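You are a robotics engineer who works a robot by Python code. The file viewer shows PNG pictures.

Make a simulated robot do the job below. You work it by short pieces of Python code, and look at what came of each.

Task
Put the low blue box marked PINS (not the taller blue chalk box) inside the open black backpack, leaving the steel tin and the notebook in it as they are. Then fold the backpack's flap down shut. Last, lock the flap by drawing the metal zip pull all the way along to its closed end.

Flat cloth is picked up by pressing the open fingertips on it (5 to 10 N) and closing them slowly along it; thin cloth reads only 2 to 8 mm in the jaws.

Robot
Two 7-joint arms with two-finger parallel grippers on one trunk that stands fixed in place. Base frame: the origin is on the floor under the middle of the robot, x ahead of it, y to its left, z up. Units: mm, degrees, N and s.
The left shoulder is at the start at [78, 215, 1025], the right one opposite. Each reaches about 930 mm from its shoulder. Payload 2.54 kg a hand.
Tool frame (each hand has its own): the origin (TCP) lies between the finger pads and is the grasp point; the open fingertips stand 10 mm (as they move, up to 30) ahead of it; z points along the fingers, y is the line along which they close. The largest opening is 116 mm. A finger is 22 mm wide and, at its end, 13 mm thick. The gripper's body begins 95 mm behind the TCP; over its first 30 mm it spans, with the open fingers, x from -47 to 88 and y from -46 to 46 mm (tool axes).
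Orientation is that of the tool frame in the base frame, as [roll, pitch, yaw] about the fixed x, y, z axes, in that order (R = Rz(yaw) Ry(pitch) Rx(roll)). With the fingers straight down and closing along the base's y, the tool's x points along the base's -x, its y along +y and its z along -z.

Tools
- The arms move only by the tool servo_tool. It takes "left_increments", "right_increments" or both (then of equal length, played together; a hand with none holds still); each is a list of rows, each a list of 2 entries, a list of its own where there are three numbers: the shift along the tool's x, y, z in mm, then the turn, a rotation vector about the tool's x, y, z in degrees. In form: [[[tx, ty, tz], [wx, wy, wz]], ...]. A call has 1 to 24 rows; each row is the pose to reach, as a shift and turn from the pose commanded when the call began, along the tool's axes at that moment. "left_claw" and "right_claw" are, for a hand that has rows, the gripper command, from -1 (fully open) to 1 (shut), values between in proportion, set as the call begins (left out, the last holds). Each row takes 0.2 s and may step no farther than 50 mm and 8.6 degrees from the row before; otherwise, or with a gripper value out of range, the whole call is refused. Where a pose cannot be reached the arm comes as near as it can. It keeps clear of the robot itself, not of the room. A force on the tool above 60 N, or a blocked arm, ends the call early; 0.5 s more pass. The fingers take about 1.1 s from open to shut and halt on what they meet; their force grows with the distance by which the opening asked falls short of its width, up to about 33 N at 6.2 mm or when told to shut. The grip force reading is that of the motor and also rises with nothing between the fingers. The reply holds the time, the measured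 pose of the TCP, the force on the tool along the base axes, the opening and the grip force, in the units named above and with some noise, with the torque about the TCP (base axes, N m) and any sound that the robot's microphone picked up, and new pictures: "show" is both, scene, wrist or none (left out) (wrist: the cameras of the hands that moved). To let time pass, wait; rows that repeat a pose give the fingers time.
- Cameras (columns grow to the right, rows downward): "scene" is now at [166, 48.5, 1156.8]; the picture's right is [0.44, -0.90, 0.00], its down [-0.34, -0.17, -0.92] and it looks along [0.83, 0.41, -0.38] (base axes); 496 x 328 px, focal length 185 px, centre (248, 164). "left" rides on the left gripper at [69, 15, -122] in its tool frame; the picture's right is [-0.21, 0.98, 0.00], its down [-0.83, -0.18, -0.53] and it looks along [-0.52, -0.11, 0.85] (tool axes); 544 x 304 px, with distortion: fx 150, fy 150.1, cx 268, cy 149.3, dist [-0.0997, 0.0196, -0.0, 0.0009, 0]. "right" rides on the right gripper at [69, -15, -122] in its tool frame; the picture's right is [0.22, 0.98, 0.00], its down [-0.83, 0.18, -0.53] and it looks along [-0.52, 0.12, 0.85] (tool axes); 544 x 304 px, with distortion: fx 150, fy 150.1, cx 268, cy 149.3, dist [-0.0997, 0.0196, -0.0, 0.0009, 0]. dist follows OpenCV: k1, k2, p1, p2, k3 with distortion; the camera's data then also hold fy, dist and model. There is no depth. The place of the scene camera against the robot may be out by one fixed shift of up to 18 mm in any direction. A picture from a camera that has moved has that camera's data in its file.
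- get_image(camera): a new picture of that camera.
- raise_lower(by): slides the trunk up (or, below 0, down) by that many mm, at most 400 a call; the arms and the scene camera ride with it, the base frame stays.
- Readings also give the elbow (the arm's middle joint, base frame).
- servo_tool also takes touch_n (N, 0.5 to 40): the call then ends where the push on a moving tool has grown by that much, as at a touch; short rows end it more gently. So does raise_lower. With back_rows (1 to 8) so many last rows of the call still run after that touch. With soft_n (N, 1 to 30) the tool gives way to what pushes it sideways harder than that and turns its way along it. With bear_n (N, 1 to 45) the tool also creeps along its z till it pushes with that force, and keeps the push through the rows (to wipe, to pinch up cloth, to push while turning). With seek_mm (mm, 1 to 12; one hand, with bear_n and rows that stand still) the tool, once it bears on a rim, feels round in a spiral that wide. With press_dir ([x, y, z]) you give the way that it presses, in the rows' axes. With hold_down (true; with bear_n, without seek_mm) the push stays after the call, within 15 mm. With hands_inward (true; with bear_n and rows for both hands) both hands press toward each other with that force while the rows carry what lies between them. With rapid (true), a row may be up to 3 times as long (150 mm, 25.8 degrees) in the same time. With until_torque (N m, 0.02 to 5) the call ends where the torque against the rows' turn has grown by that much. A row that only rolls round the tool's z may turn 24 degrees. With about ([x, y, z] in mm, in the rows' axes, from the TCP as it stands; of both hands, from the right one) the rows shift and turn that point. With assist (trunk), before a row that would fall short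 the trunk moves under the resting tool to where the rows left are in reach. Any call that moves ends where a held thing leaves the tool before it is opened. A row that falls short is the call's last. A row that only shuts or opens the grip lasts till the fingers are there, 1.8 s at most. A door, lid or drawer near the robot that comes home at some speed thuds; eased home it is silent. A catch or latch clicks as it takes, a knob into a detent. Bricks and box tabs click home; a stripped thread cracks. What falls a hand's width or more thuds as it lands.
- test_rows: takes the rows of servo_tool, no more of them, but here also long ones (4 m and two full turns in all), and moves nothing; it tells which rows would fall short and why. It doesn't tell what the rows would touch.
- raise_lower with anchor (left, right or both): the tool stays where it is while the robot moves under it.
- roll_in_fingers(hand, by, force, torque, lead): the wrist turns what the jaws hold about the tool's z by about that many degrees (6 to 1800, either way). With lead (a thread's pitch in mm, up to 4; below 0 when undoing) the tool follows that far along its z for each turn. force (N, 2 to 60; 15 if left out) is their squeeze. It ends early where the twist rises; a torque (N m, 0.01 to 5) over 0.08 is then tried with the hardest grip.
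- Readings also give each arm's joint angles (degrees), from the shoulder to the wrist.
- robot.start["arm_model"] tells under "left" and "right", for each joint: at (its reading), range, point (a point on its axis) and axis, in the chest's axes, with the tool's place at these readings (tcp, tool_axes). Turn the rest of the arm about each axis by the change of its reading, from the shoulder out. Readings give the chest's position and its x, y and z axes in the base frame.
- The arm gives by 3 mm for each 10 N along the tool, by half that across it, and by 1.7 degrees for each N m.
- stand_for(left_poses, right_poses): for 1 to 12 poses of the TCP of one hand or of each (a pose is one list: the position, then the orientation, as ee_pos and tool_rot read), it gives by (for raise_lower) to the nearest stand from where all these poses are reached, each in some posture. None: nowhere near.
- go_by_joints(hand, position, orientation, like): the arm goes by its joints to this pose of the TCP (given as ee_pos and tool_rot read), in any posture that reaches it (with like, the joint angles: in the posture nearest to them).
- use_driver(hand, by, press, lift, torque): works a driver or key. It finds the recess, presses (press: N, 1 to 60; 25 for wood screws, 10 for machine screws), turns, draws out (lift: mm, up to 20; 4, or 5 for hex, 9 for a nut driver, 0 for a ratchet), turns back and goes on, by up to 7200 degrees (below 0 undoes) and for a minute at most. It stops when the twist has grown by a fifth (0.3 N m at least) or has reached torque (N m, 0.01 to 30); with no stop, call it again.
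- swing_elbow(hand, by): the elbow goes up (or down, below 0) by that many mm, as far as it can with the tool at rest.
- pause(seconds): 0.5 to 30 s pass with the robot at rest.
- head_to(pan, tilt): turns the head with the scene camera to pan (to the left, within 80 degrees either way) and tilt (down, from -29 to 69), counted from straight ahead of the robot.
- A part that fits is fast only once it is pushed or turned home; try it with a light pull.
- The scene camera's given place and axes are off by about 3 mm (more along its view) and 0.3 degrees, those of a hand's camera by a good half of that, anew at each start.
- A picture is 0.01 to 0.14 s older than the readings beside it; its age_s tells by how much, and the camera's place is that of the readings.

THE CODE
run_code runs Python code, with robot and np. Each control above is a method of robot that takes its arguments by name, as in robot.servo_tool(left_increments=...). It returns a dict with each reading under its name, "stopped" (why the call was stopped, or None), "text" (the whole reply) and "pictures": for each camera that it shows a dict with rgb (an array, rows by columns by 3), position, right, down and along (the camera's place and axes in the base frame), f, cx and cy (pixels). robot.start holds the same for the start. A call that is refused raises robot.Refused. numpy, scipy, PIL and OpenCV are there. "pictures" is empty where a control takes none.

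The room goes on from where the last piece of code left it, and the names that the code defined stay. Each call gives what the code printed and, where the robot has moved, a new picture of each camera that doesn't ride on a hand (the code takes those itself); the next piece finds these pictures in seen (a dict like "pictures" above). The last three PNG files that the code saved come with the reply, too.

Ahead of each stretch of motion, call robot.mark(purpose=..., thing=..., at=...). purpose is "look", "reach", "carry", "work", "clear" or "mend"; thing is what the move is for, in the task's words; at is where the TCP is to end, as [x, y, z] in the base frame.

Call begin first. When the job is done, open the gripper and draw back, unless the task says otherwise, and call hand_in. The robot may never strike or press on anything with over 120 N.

Request:
begin()

```text
The code runs in /workdir/runs/start0.
t: 0.0
left_ee_pos: [352.6, 430.2, 1286.6]
left_tool_rot: [179.9, 0.0, 180.0]
left_force: [-0.3, -0.1, -0.8]
left_ft_torque: [0.01, 0.01, 0.0]
left_grip_width: 116.0
left_grip_force: 0.1
left_joint angles: [164.7, -7.8, 114.8, 64.0, 19.0, 115.2, 124.2]
left_elbow: [180.6, 184.2, 1360.1]
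right_ee_pos: [330.0, 52.1, 1249.2]
right_tool_rot: [179.8, 0.0, 179.9]
right_force: [0.4, 0.7, -0.3]
right_ft_torque: [0.05, -0.01, -0.02]
right_grip_width: 115.9
right_grip_force: 0.1
right_joint angles: [148.6, 7.4, -85.8, 70.1, -34.4, 115.2, -101.4]
right_elbow: [262.7, -239.2, 1324.5]
trunk travel left (down, up): [-261.0, 28.0]
chest position: [47.5, 0.1, 1024.3]
chest axes: [[1.0, 0.0002, 0.0], [-0.0002, 1.0, 0.0], [0.0, 0.0, 1.0]]
head pan, tilt: [26.3, 22.4]
at 0 s; pictures: scene
```

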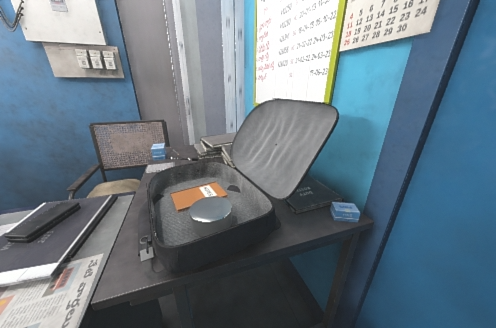

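```python
from PIL import Image
import cv2
print(robot.start.keys())
print(robot.start['arm_model'])
def save(p,name,scale=3,crop=None):
    im=Image.fromarray(np.asarray(p['rgb']).astype(np.uint8))
    if crop: im=im.crop(crop)
    im=im.resize((int(im.width*scale),int(im.height*scale)),Image.LANCZOS)
    im.save(name)
P={}
for c in ['scene','left','right']:
    r=robot.get_image(camera=c)
    print(r['text'])
    p=r['pictures'][c]
    P[c]=p
    print({k:v for k,v in p.items() if k!='rgb'})
    save(p,c+'.png')
```

```text
dict_keys(['stopped', 'text', 't', 'left_ee_pos', 'left_tool_rot', 'left_force', 'left_ft_torque', 'left_grip_width', 'left_grip_force', 'left_joint angles', 'left_elbow', 'right_ee_pos', 'right_tool_rot', 'right_force', 'right_ft_torque', 'right_grip_width', 'right_grip_force', 'right_joint angles', 'right_elbow', 'trunk travel left (down, up)', 'chest position', 'chest axes', 'head pan, tilt', 'pictures', 'arm_model'])
{'left': {'at': [164.69, -7.82, 114.85, 64.0, 19.03, 115.16, 124.18], 'range': [[-66.0, 170.0], [-23.0, 147.0], [-147.0, 147.0], [2.0, 144.0], [-164.0, 164.0], [-115.0, 115.0], [-172.0, 172.0]], 'point': [[30.0, 150.6, 0.0], [30.0, 215.0, 0.0], [57.5, 200.7, 100.3], [130.3, 185.4, 334.6], [186.5, 256.5, 398.1], [304.0, 429.5, 496.6], [304.1, 429.5, 441.6]], 'axis': [[0.0, -1.0, 0.0], [-0.9645, 0.0, 0.2641], [-0.2616, 0.1361, -0.9555], [-0.8601, 0.4163, 0.2948], [-0.5083, -0.7484, -0.4261], [-0.8272, 0.5619, -0.0002], [-0.0008, -0.0008, 1.0]], 'slides': [False, False, False, False, False, False, False], 'tcp': [304.2, 429.7, 261.6], 'tool_axes': [[-1.0, 0.0002, -0.0008], [0.0002, 1.0, 0.0008], [0.0008, 0.0008, -1.0]]}, 'right': {'at': [148.62, 7.4, -85.8, 70.11, -34.37, 115.16, -101.37], 'range': [[-66.0, 170.0], [-23.0, 147.0], [-147.0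, 147.0], [2.0, 144.0], [-164.0, 164.0], [-115.0, 115.0], [-172.0, 172.0]], 'point': [[30.0, -150.6, 0.0], [30.0, -215.0, 0.0], [84.2, -228.5, 88.9], [210.8, -240.3, 299.3], [240.1, -153.0, 360.7], [281.6, 51.8, 459.4], [281.6, 52.0, 404.4]], 'axis': [[0.0, -1.0, 0.0], [0.8537, 0.0, -0.5207], [0.5163, -0.1288, 0.8466], [-0.8564, -0.0726, 0.5112], [0.1798, 0.8861, 0.4271], [-0.9801, 0.1984, 0.001], [-0.0005, 0.0023, -1.0]], 'slides': [False, False, False, False, False, False, False], 'tcp': [281.5, 52.4, 224.4], 'tool_axes': [[-1.0, 0.0013, 0.0005], [0.0013, 1.0, 0.0023], [-0.0005, 0.0023, -1.0]]}}
taken
{'position': array([ 166. ,   48.5, 1156.8]), 'right': array([ 0.4433, -0.8964,  0.    ]), 'down': array([-0.3415, -0.1689, -0.9246]), 'along': array([ 0.8288,  0.4098, -0.381 ]), 'f': 185.4, 'cx': 248.0, 'cy': 164.0, 'age_s': 0.018}
taken
{'position': array([ 283. ,  445.6, 1408.6]), 'right': array([2.151e-01, 9.766e-01, 2.000e-04]), 'down': array([ 0.825 , -0.1818,  0.535 ]), 'along': array([ 0.5225, -0.1149, -0.8448]), 'f': 150.0, 'cx': 268.0, 'cy': 149.3, 'fy': 150.1, 'dist': array([-0.0997,  0.0196, -0.    ,  0.0009,  0.    ]), 'model': 'radial', 'age_s': 0.018}
taken
{'position': array([ 262.3,   36. , 1370.8]), 'right': array([-0.2127,  0.9771,  0.0029]), 'down': array([0.8262, 0.1783, 0.5343]), 'along': array([ 0.5215,  0.1161, -0.8453]), 'f': 150.0, 'cx': 268.0, 'cy': 149.3, 'fy': 150.1, 'dist': array([-0.0997,  0.0196, -0.    ,  0.0009,  0.    ]), 'model': 'radial', 'age_s': 0.02}
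at 0 s; pictures: scene.png, left.png, right.png
```

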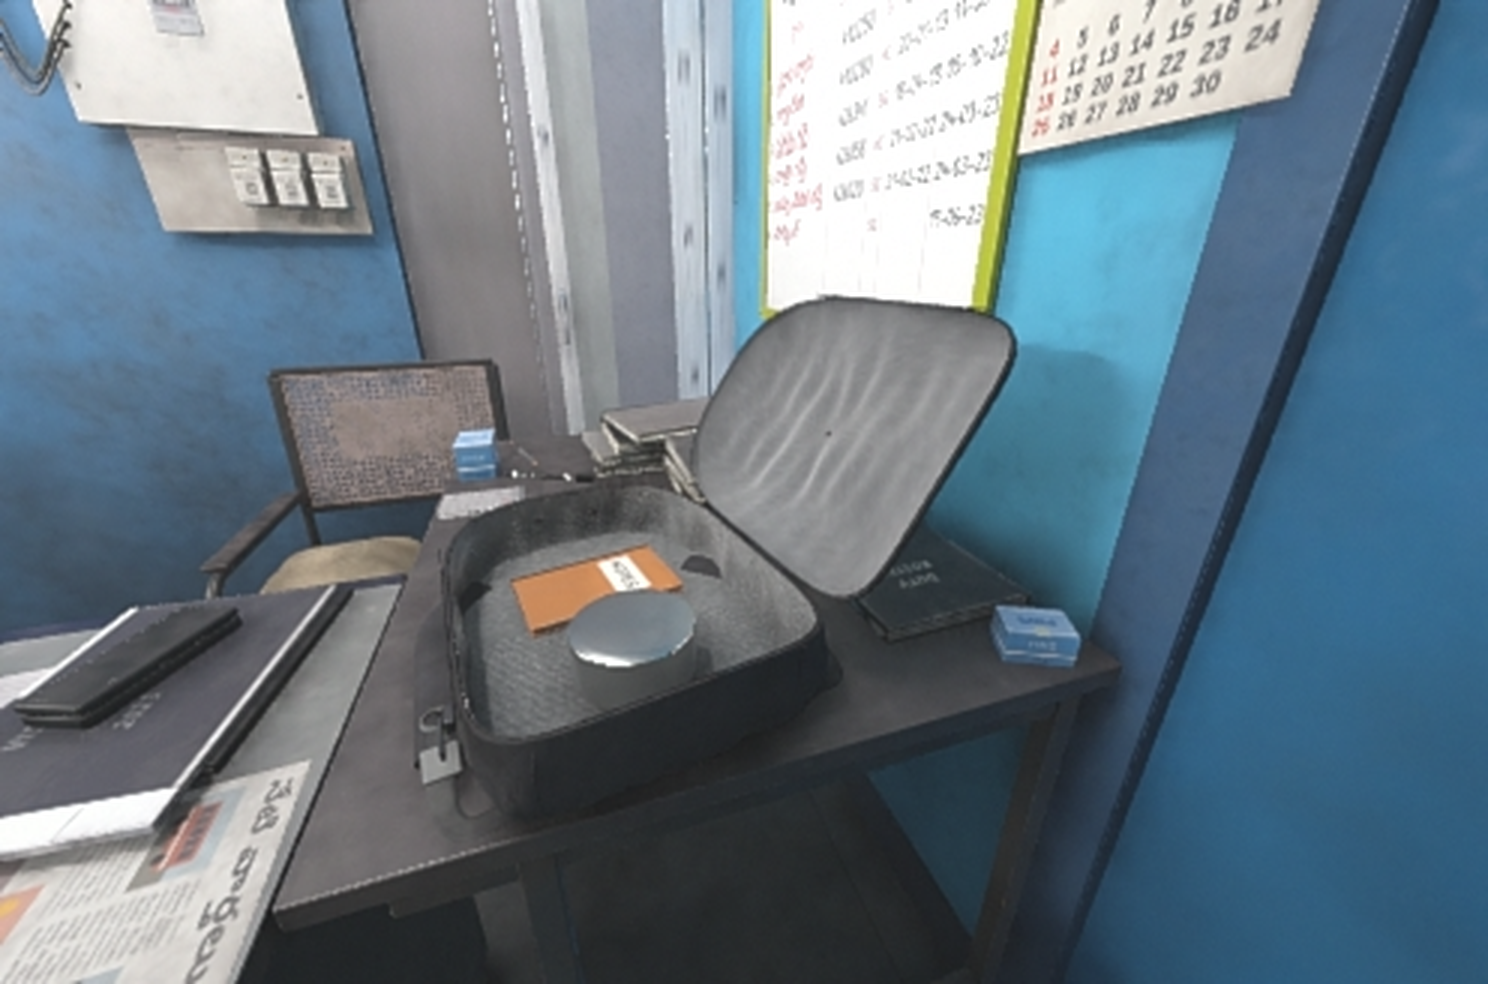

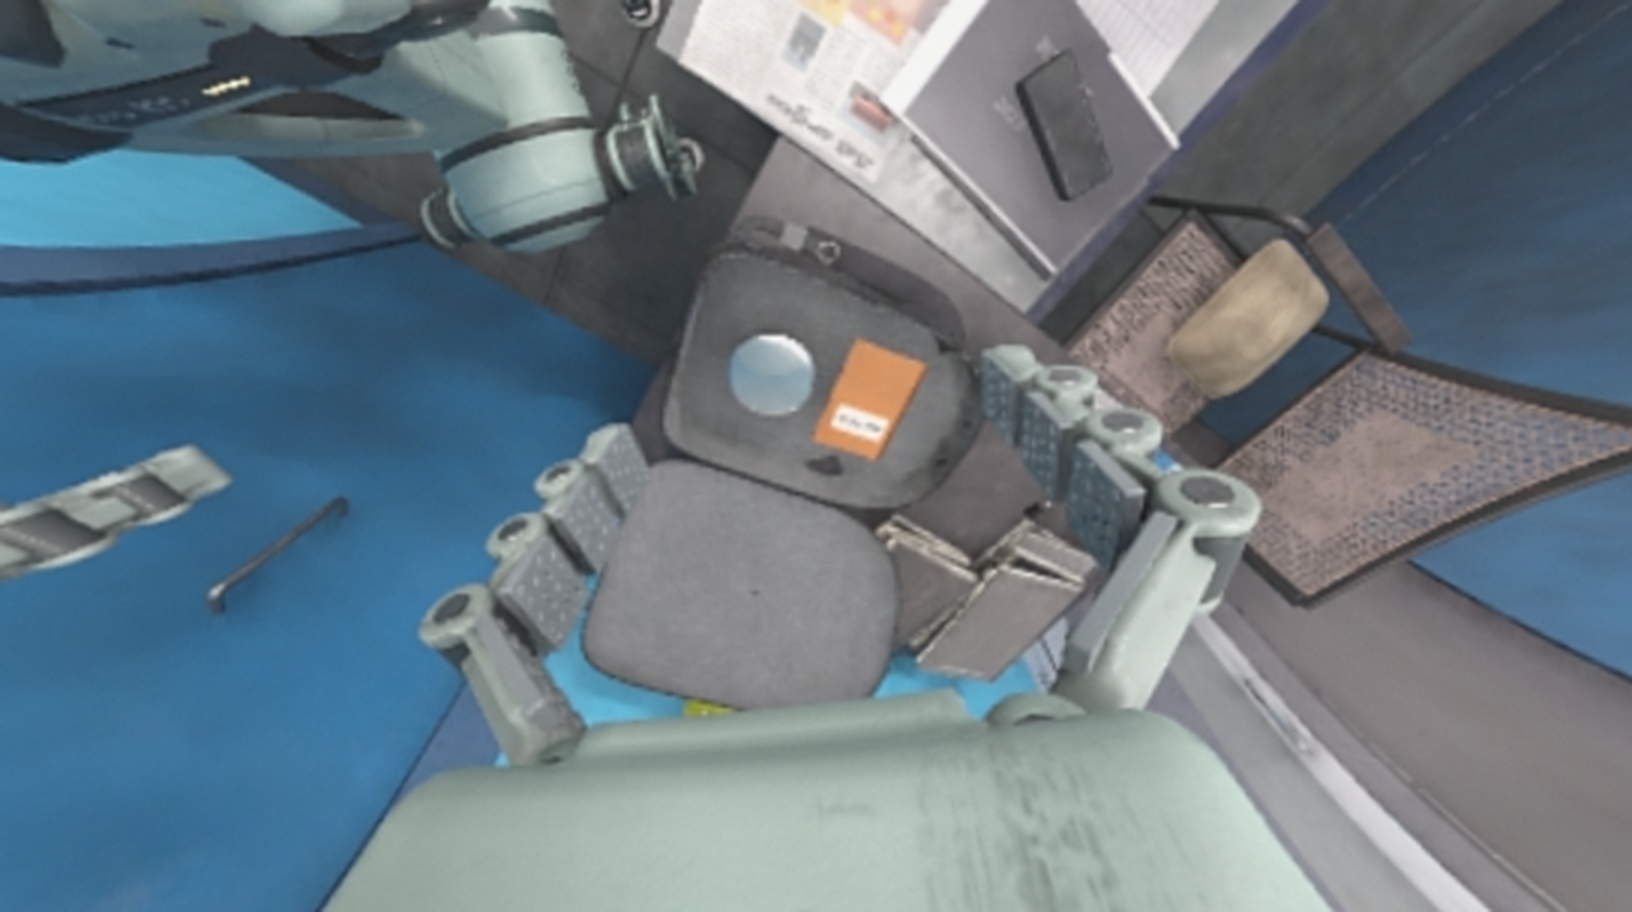

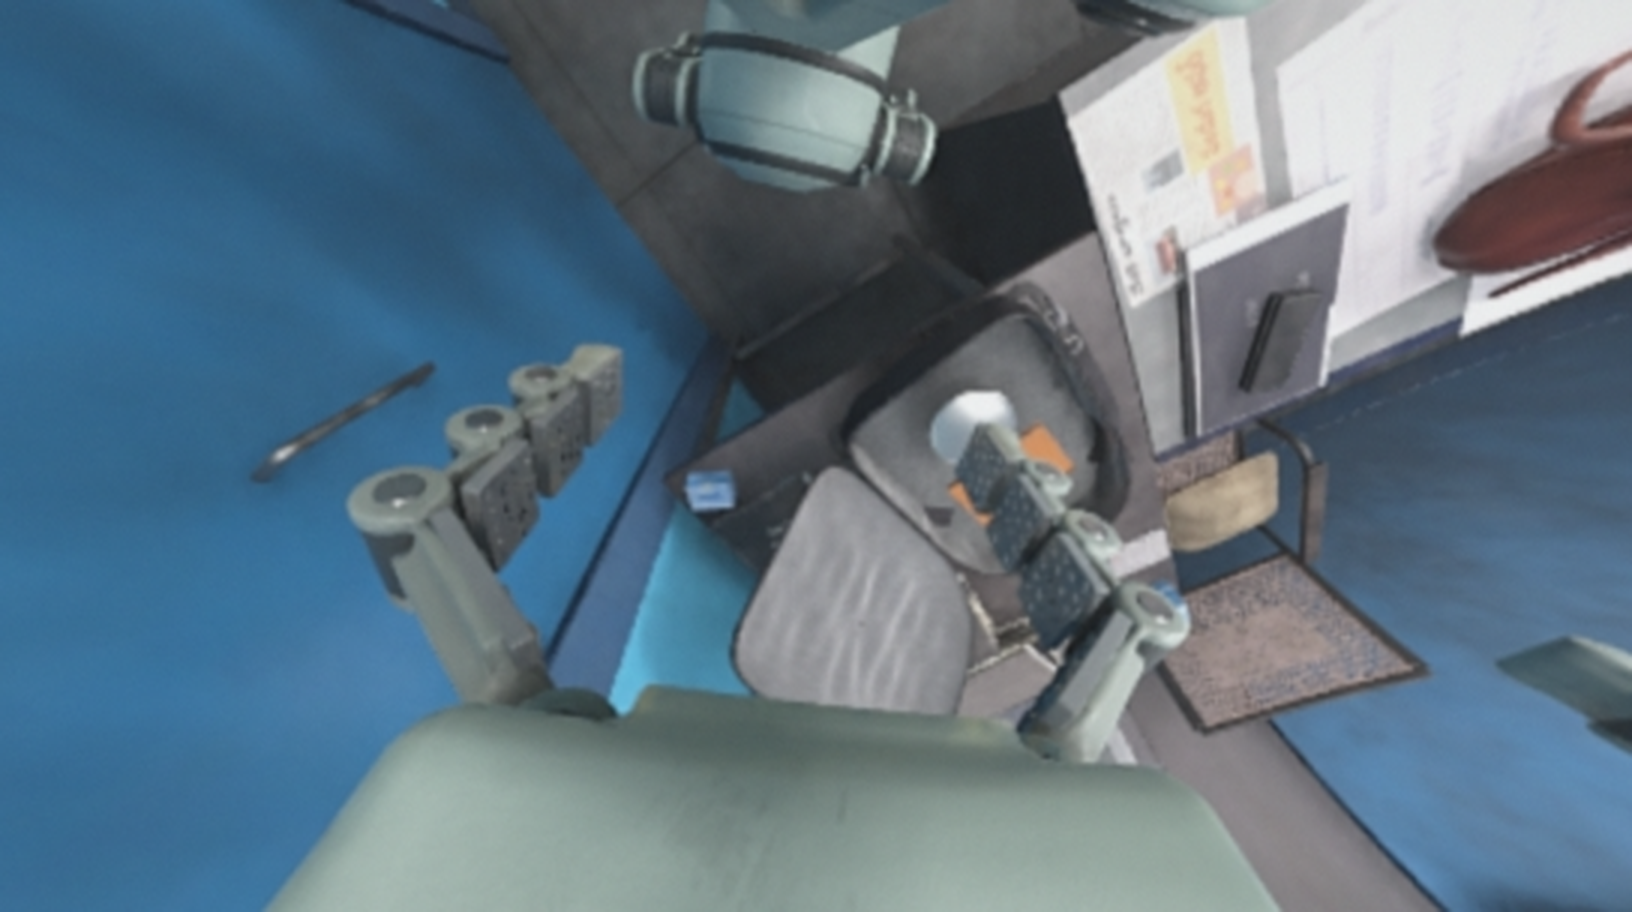

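```python
def avg(c,n=8):
    ims=[]
    for i in range(n):
        p=robot.get_image(camera=c)['pictures'][c]
        ims.append(np.asarray(p['rgb']).astype(float))
    p=dict(p); p['rgb']=np.mean(ims,0)
    return p
def zoom(p,name,crop,scale=8,gamma=1.0,grid=10):
    a=np.asarray(p['rgb']).astype(float)
    a=255*(np.clip(a,0,255)/255)**gamma
    x0,y0,x1,y1=crop
    a=a[y0:y1,x0:x1]
    a=cv2.resize(a,None,fx=scale,fy=scale,interpolation=cv2.INTER_CUBIC)
    a=np.ascontiguousarray(np.clip(a,0,255).astype(np.uint8))
    if grid:
        for x in range((x0//grid+1)*grid,x1,grid):
            X=int((x-x0+0.5)*scale)
            cv2.line(a,(X,0),(X,8),(255,255,0),1); cv2.putText(a,str(x),(X-12,20),cv2.FONT_HERSHEY_SIMPLEX,0.4,(255,255,0),1)
            for y in range((y0//grid+1)*grid,y1,grid):
                Y=int((y-y0+0.5)*scale); cv2.circle(a,(X,Y),1,(255,255,0),-1)
        for y in range((y0//grid+1)*grid,y1,grid):
            Y=int((y-y0+0.5)*scale)
            cv2.line(a,(0,Y),(8,Y),(255,255,0),1); cv2.putText(a,str(y),(10,Y+4),cv2.FONT_HERSHEY_SIMPLEX,0.4,(255,255,0),1)
    Image.fromarray(a).save(name)
    return a
P0={c:avg(c) for c in ['scene','left','right']}
zoom(P0['scene'],'a.png',(120,140,300,290),7,0.6)
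zoom(P0['left'],'b.png',(200,55,345,185),9,0.7)
zoom(P0['right'],'c.png',(210,75,400,210),7,0.7)
```

```text
at 0 s; pictures: a.png, b.png, c.png
```

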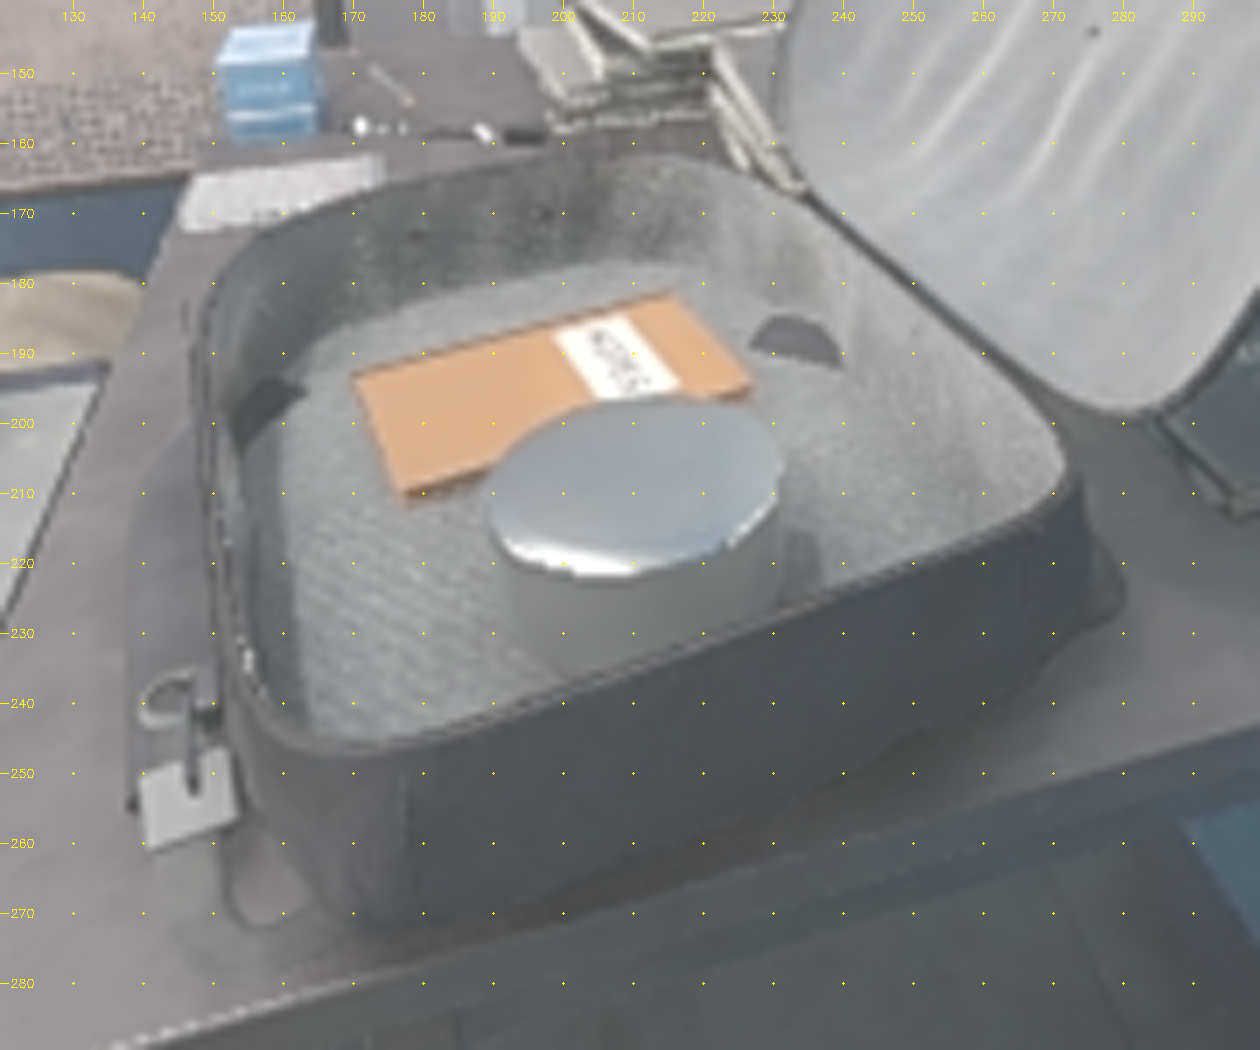

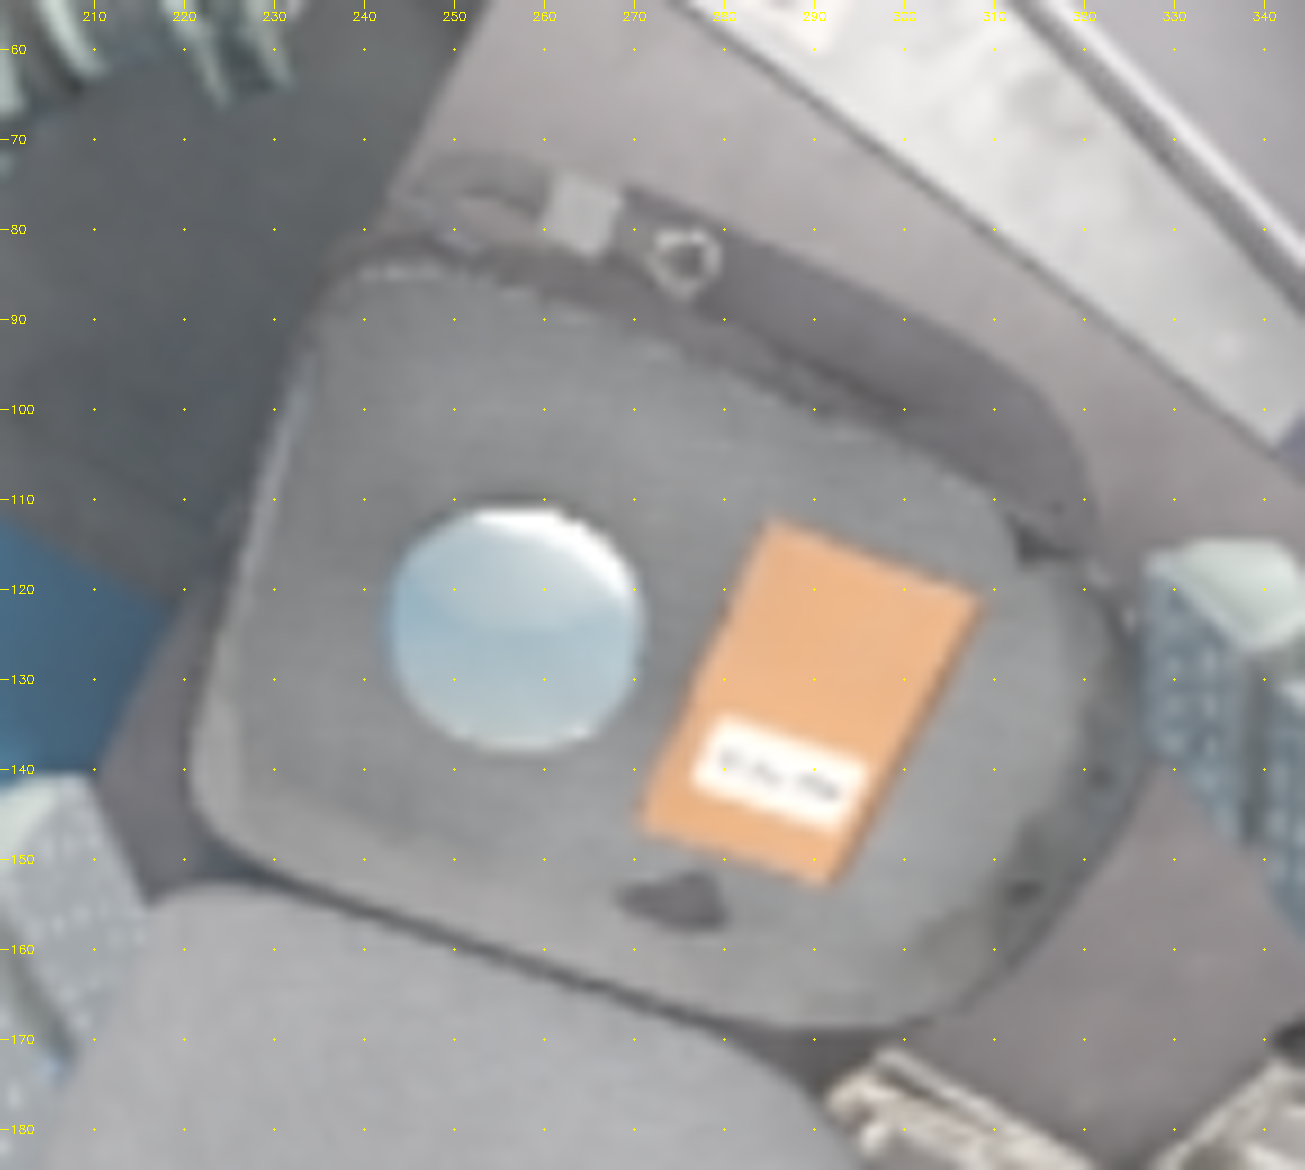

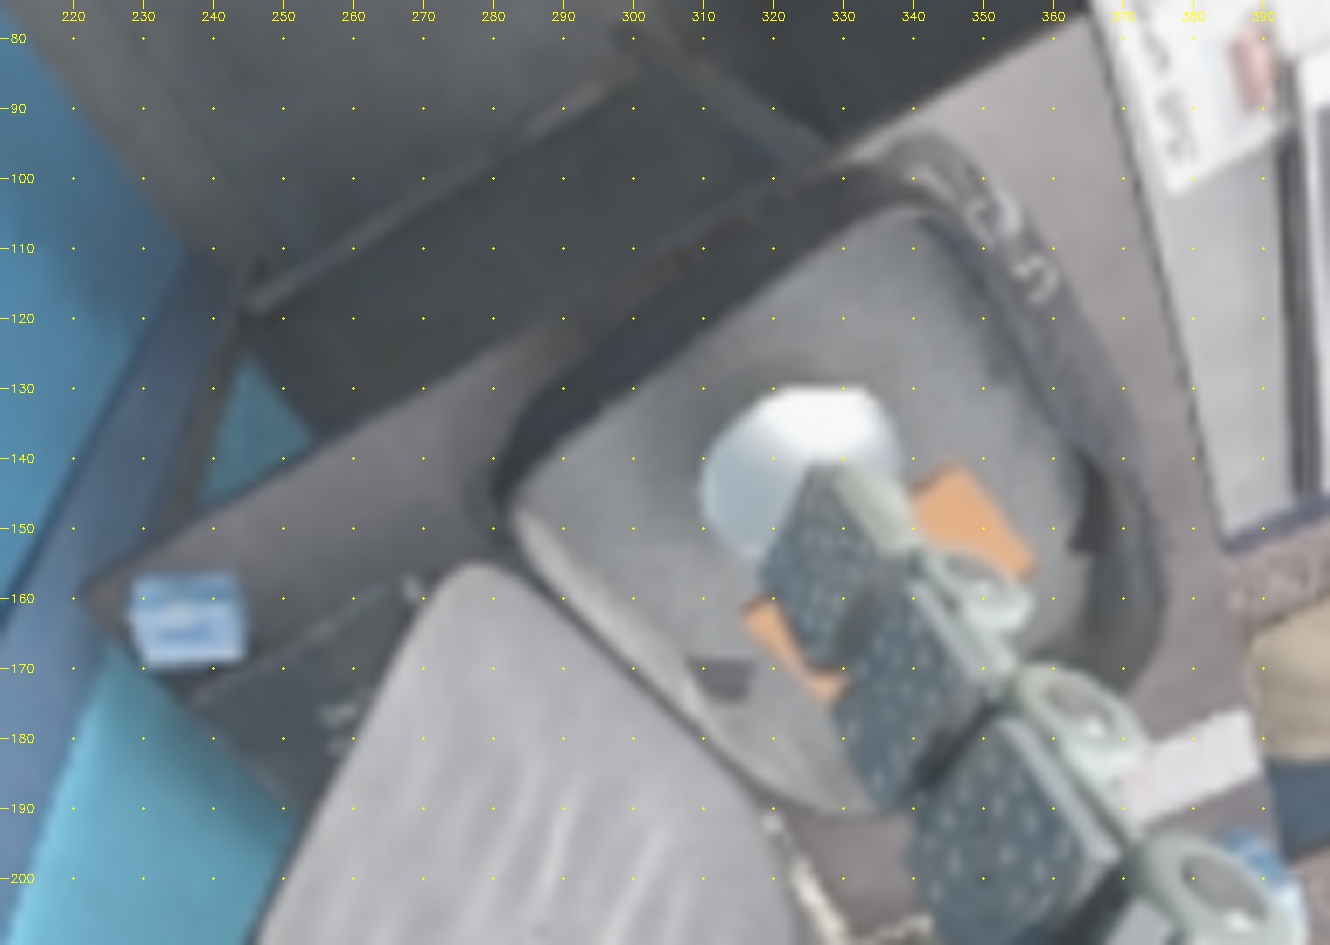

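```python
from scipy.spatial.transform import Rotation as Rot
from scipy.optimize import least_squares
np.set_printoptions(precision=1,suppress=True,linewidth=160)
def ray(p,u,v):
    f=p['f'];fy=p.get('fy',f)
    if 'dist' in p:
        K=np.array([[f,0,p['cx']],[0,fy,p['cy']],[0,0,1]])
        xy=cv2.undistortPointsIter(np.array([[[u,v]]],float),K,np.array(p['dist'],float),None,None,(3,100,1e-9))[0,0]
    else: xy=[(u-p['cx'])/f,(v-p['cy'])/fy]
    d=xy[0]*np.array(p['right'])+xy[1]*np.array(p['down'])+np.array(p['along'])
    return np.array(p['position'],float),d/np.linalg.norm(d)
def proj(p,X):
    X=np.atleast_2d(np.array(X,float))-p['position']
    z=X@p['along'];x=X@p['right']/z;y=X@p['down']/z
    if 'dist' in p:
        k1,k2,p1,p2,k3=p['dist'];r2=x*x+y*y;s=1+k1*r2+k2*r2*r2+k3*r2**3
        x,y=x*s+2*p1*x*y+p2*(r2+2*x*x),y*s+p1*(r2+2*y*y)+2*p2*x*y
    return np.squeeze(np.stack([p['cx']+p['f']*x,p['cy']+p.get('fy',p['f'])*y],-1))
def tri(*obs):
    A=np.zeros((3,3));b=np.zeros(3)
    for p,u,v in obs:
        o,d=ray(p,u,v);M=np.eye(3)-np.outer(d,d);A+=M;b+=M@o
    X=np.linalg.solve(A,b)
    return X,[proj(p,X)-[u,v] for p,u,v in obs]
def onz(p,u,v,z):
    o,d=ray(p,u,v);return o+d*(z-o[2])/d[2]
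S,L,R_=P0['scene'],P0['left'],P0['right']
print('nb1',tri((S,177,210),(L,285.3,112),(R_,346,140.5)))
print('nb2',tri((S,170,193),(L,308.8,121),(R_,358,155)))
print('nb3',tri((S,215.5,181.3),(L,291.8,153),(R_,327.5,175.5)))
print('nb4',tri((S,227,194.7),(L,270.3,146.3),(R_,315.3,162.5)))
print('tin',tri((S,210.3,208.5),(L,256.8,124.5),(R_,324,142)))
print('flap dot',tri((S,275.7,144),(L,251.6,197.3),(R_,287,207.5)))
print('ring',tri((S,144.5,239.5),(L,275.5,83.5),(R_,357.5,114.5)))
print('plate',tri((S,146.5,253.5),(L,264,78.3),(R_,351,105.5)))
zoom(S,'a.png',(125,220,175,280),18,0.6,5)
zoom(S,'b.png',(310,185,380,240),16,0.8,5)
zoom(R_,'c.png',(330,85,380,135),20,0.7,5)
```

```text
nb1 (array([503.9, 468. , 786.2]), [array([0.3, 2.9]), array([-1.1,  1.2]), array([2.3, 1. ])])
nb2 (array([562.6, 562.9, 792.5]), [array([0. , 2.3]), array([-1.1,  0.9]), array([2. , 1.1])])
nb3 (array([715.6, 467.5, 791.5]), [array([0.6, 1.9]), array([-0.8,  0.9]), array([1.9, 0.7])])
nb4 (array([652.8, 371.5, 788.7]), [array([0.8, 2.1]), array([-0.9,  0.3]), array([1.8, 1.2])])
tin (array([515.7, 342.7, 827. ]), [array([0.1, 2.5]), array([-0.9,  0.7]), array([1.6, 1.1])])
flap dot (array([804.4, 248.9, 955.9]), [array([0.2, 2.2]), array([-1.1,  1. ]), array([1.5, 1. ])])
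ring (array([378.1, 452.2, 786.9]), [array([0.5, 2. ]), array([-0.6,  0.3]), array([1.5, 0.8])])
plate (array([351.4, 411.3, 781.7]), [array([0.3, 3. ]), array([-0.8,  0.7]), array([1.9, 1. ])])
at 0 s; pictures: a.png, b.png, c.png
```

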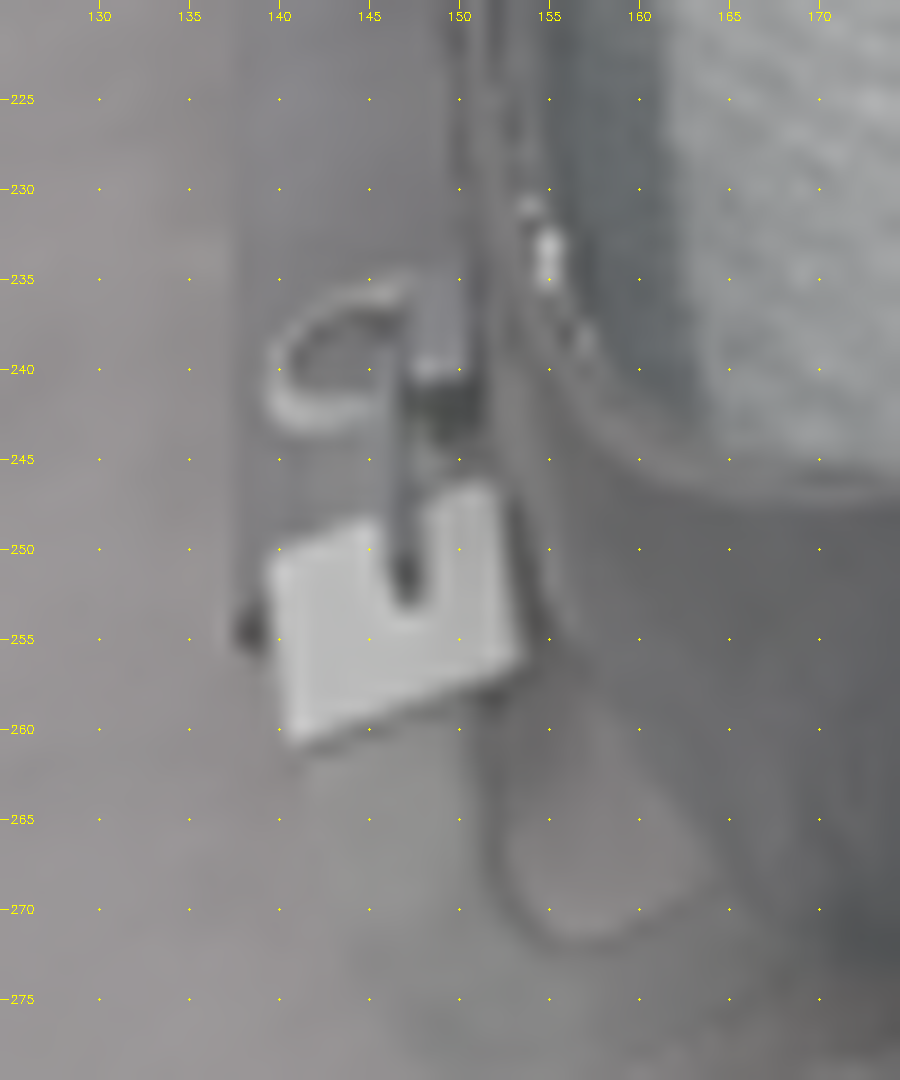

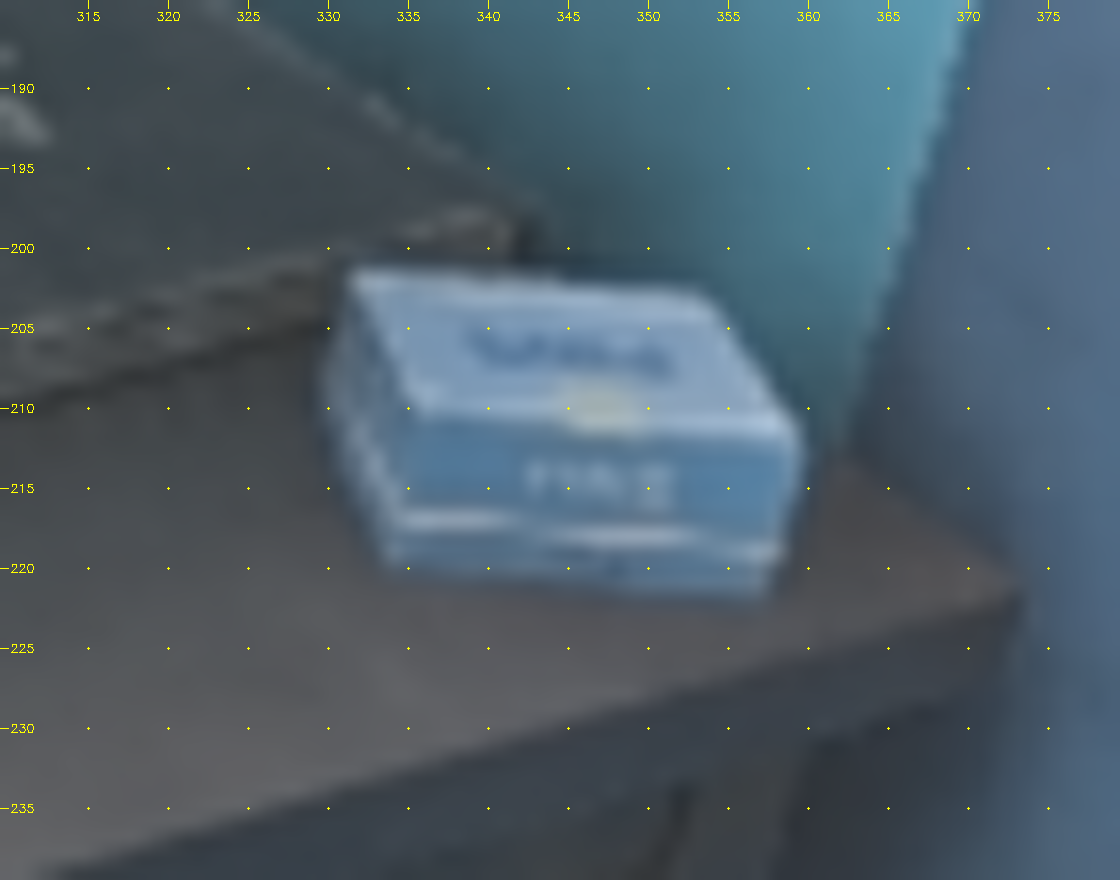

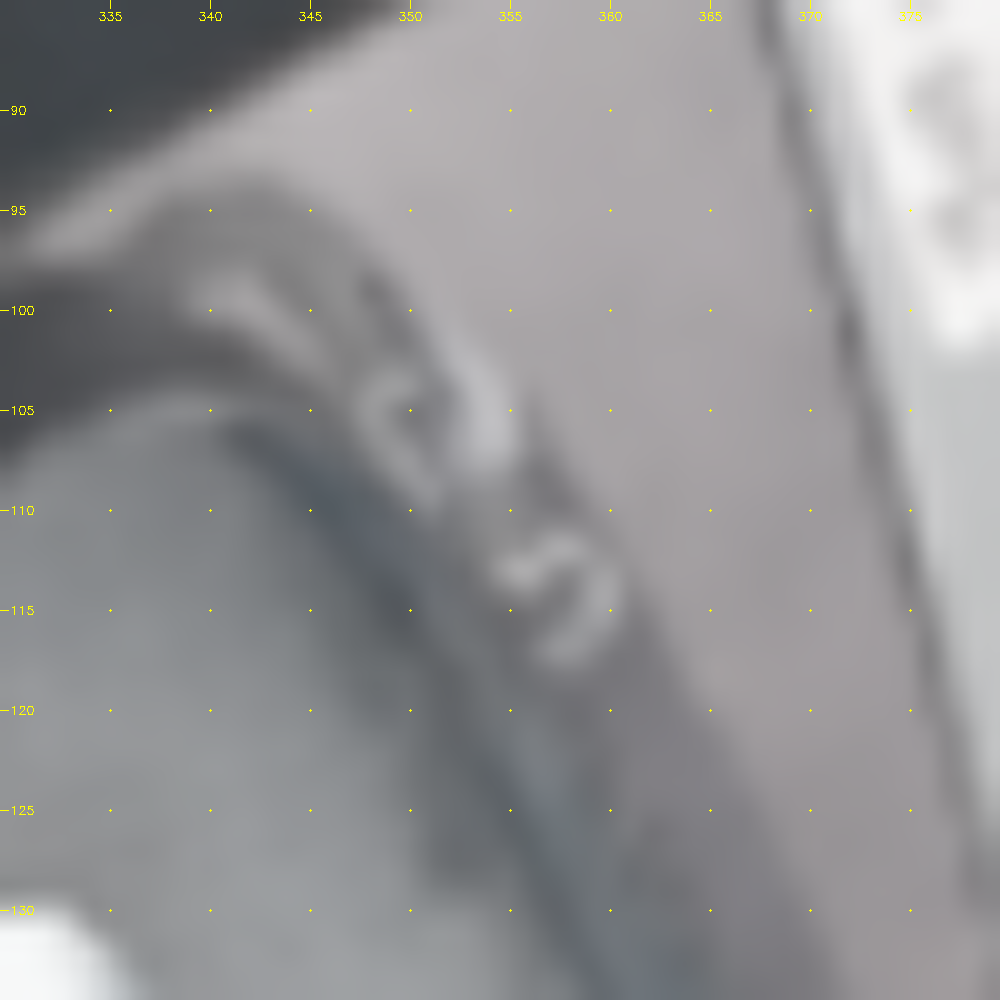

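```python
obs=[((177,210),(285.3,112),(346,140.5)),((170,193),(308.8,121),(358,155)),((215.5,181.3),(291.8,153),(327.5,175.5)),((227,194.7),(270.3,146.3),(315.3,162.5)),((210.3,208.5),(256.8,124.5),(324,142)),((275.7,144),(251.6,197.3),(287,207.5)),((144.5,239.5),(275.5,83.5),(357.5,114.5)),((146.5,253.5),(264,78.3),(351,105.5))]
def sh(p,s): 
    q=dict(p); q['position']=np.array(p['position'])+s; return q
def half(p):
    q=dict(p); q['cx']=p['cx']-0.5; q['cy']=p['cy']-0.5; return q
for hh in (0,1):
    S1,L1,R1=[half(x) if hh else x for x in (S,L,R_)]
    def res(s):
        out=[]
        for a,b,c in obs:
            X,r=tri((sh(S1,s),*a),(L1,*b),(R1,*c)); out+=list(np.ravel(r))
        return np.r_[out,s/15*0.5]
    o=least_squares(res,np.zeros(3)); print(o.x,np.std(o.fun))
    for a,b,c in obs:
        print(tri((sh(S1,o.x),*a),(L1,*b),(R1,*c))[0],tri((L1,*b),(R1,*c)))
zoom(L,'a.png',(235,65,330,125),14,0.7,5)
zoom(L,'b.png',(180,140,320,250),10,0.9,10)
zoom(S,'c.png',(215,85,400,250),7,0.8,10)
```

```text
[ -5.6  -8.8 -18.9] 0.2935392223200591
[510.  473.2 763.6] (array([511.5, 474.8, 757.4]), [array([0. , 0.3]), array([ 0.1, -0.3])])
[571.2 571.7 769.1] (array([572.2, 573.4, 765.1]), [array([0. , 0.1]), array([ 0.1, -0.1])])
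[728.4 473.  768.9] (array([730.6, 473.2, 766.2]), [array([0. , 0.3]), array([ 0.1, -0.3])])
[663.1 373.8 766.7] (array([664.9, 373.3, 764.6]), [array([-0. , -0.3]), array([-0.1,  0.2])])
[521.6 343.9 806.6] (array([520.7, 344. , 808.5]), [array([0., 0.]), array([ 0., -0.])])
[819.6 248.1 938.8] (array([819.3, 248.3, 939. ]), [array([0. , 0.1]), array([ 0. , -0.2])])
[380.  456.2 765.1] (array([379.7, 455. , 771.2]), [array([-0., -0.]), array([-0.,  0.])])
[352.5 414.  760.3] (array([352.2, 414. , 761. ]), [array([0. , 0.1]), array([ 0. , -0.1])])
[ -3.6  -4.3 -15.6] 0.2627282878714898
[511.3 475.  766.3] (array([512.7, 476.5, 760.3]), [array([0. , 0.2]), array([ 0.1, -0.2])])
[572.5 573.4 771.6] (array([573.2, 574.8, 768.5]), [array([0. , 0.1]), array([ 0. , -0.1])])
[730.1 475.3 770.9] (array([731.3, 475.2, 769.6]), [array([0. , 0.2]), array([ 0.1, -0.2])])
[664.6 376.1 769. ] (array([665.9, 375.5, 767.6]), [array([-0. , -0.4]), array([-0.1,  0.3])])
[522.7 345.9 809.3] (array([522. , 346. , 810.8]), [array([-0. , -0.1]), array([-0. ,  0.1])])
[820.8 250.4 940.7] (array([820.2, 250.6, 941.1]), [array([0. , 0.1]), array([ 0. , -0.1])])
[381.4 457.7 768.4] (array([381.1, 456.6, 773.7]), [array([-0. , -0.2]), array([-0.1,  0.1])])
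[353.9 415.6 763.6] (array([353.7, 415.7, 763.4]), [array([-0., -0.]), array([-0.,  0.])])
at 0 s; pictures: a.png, b.png, c.png
```

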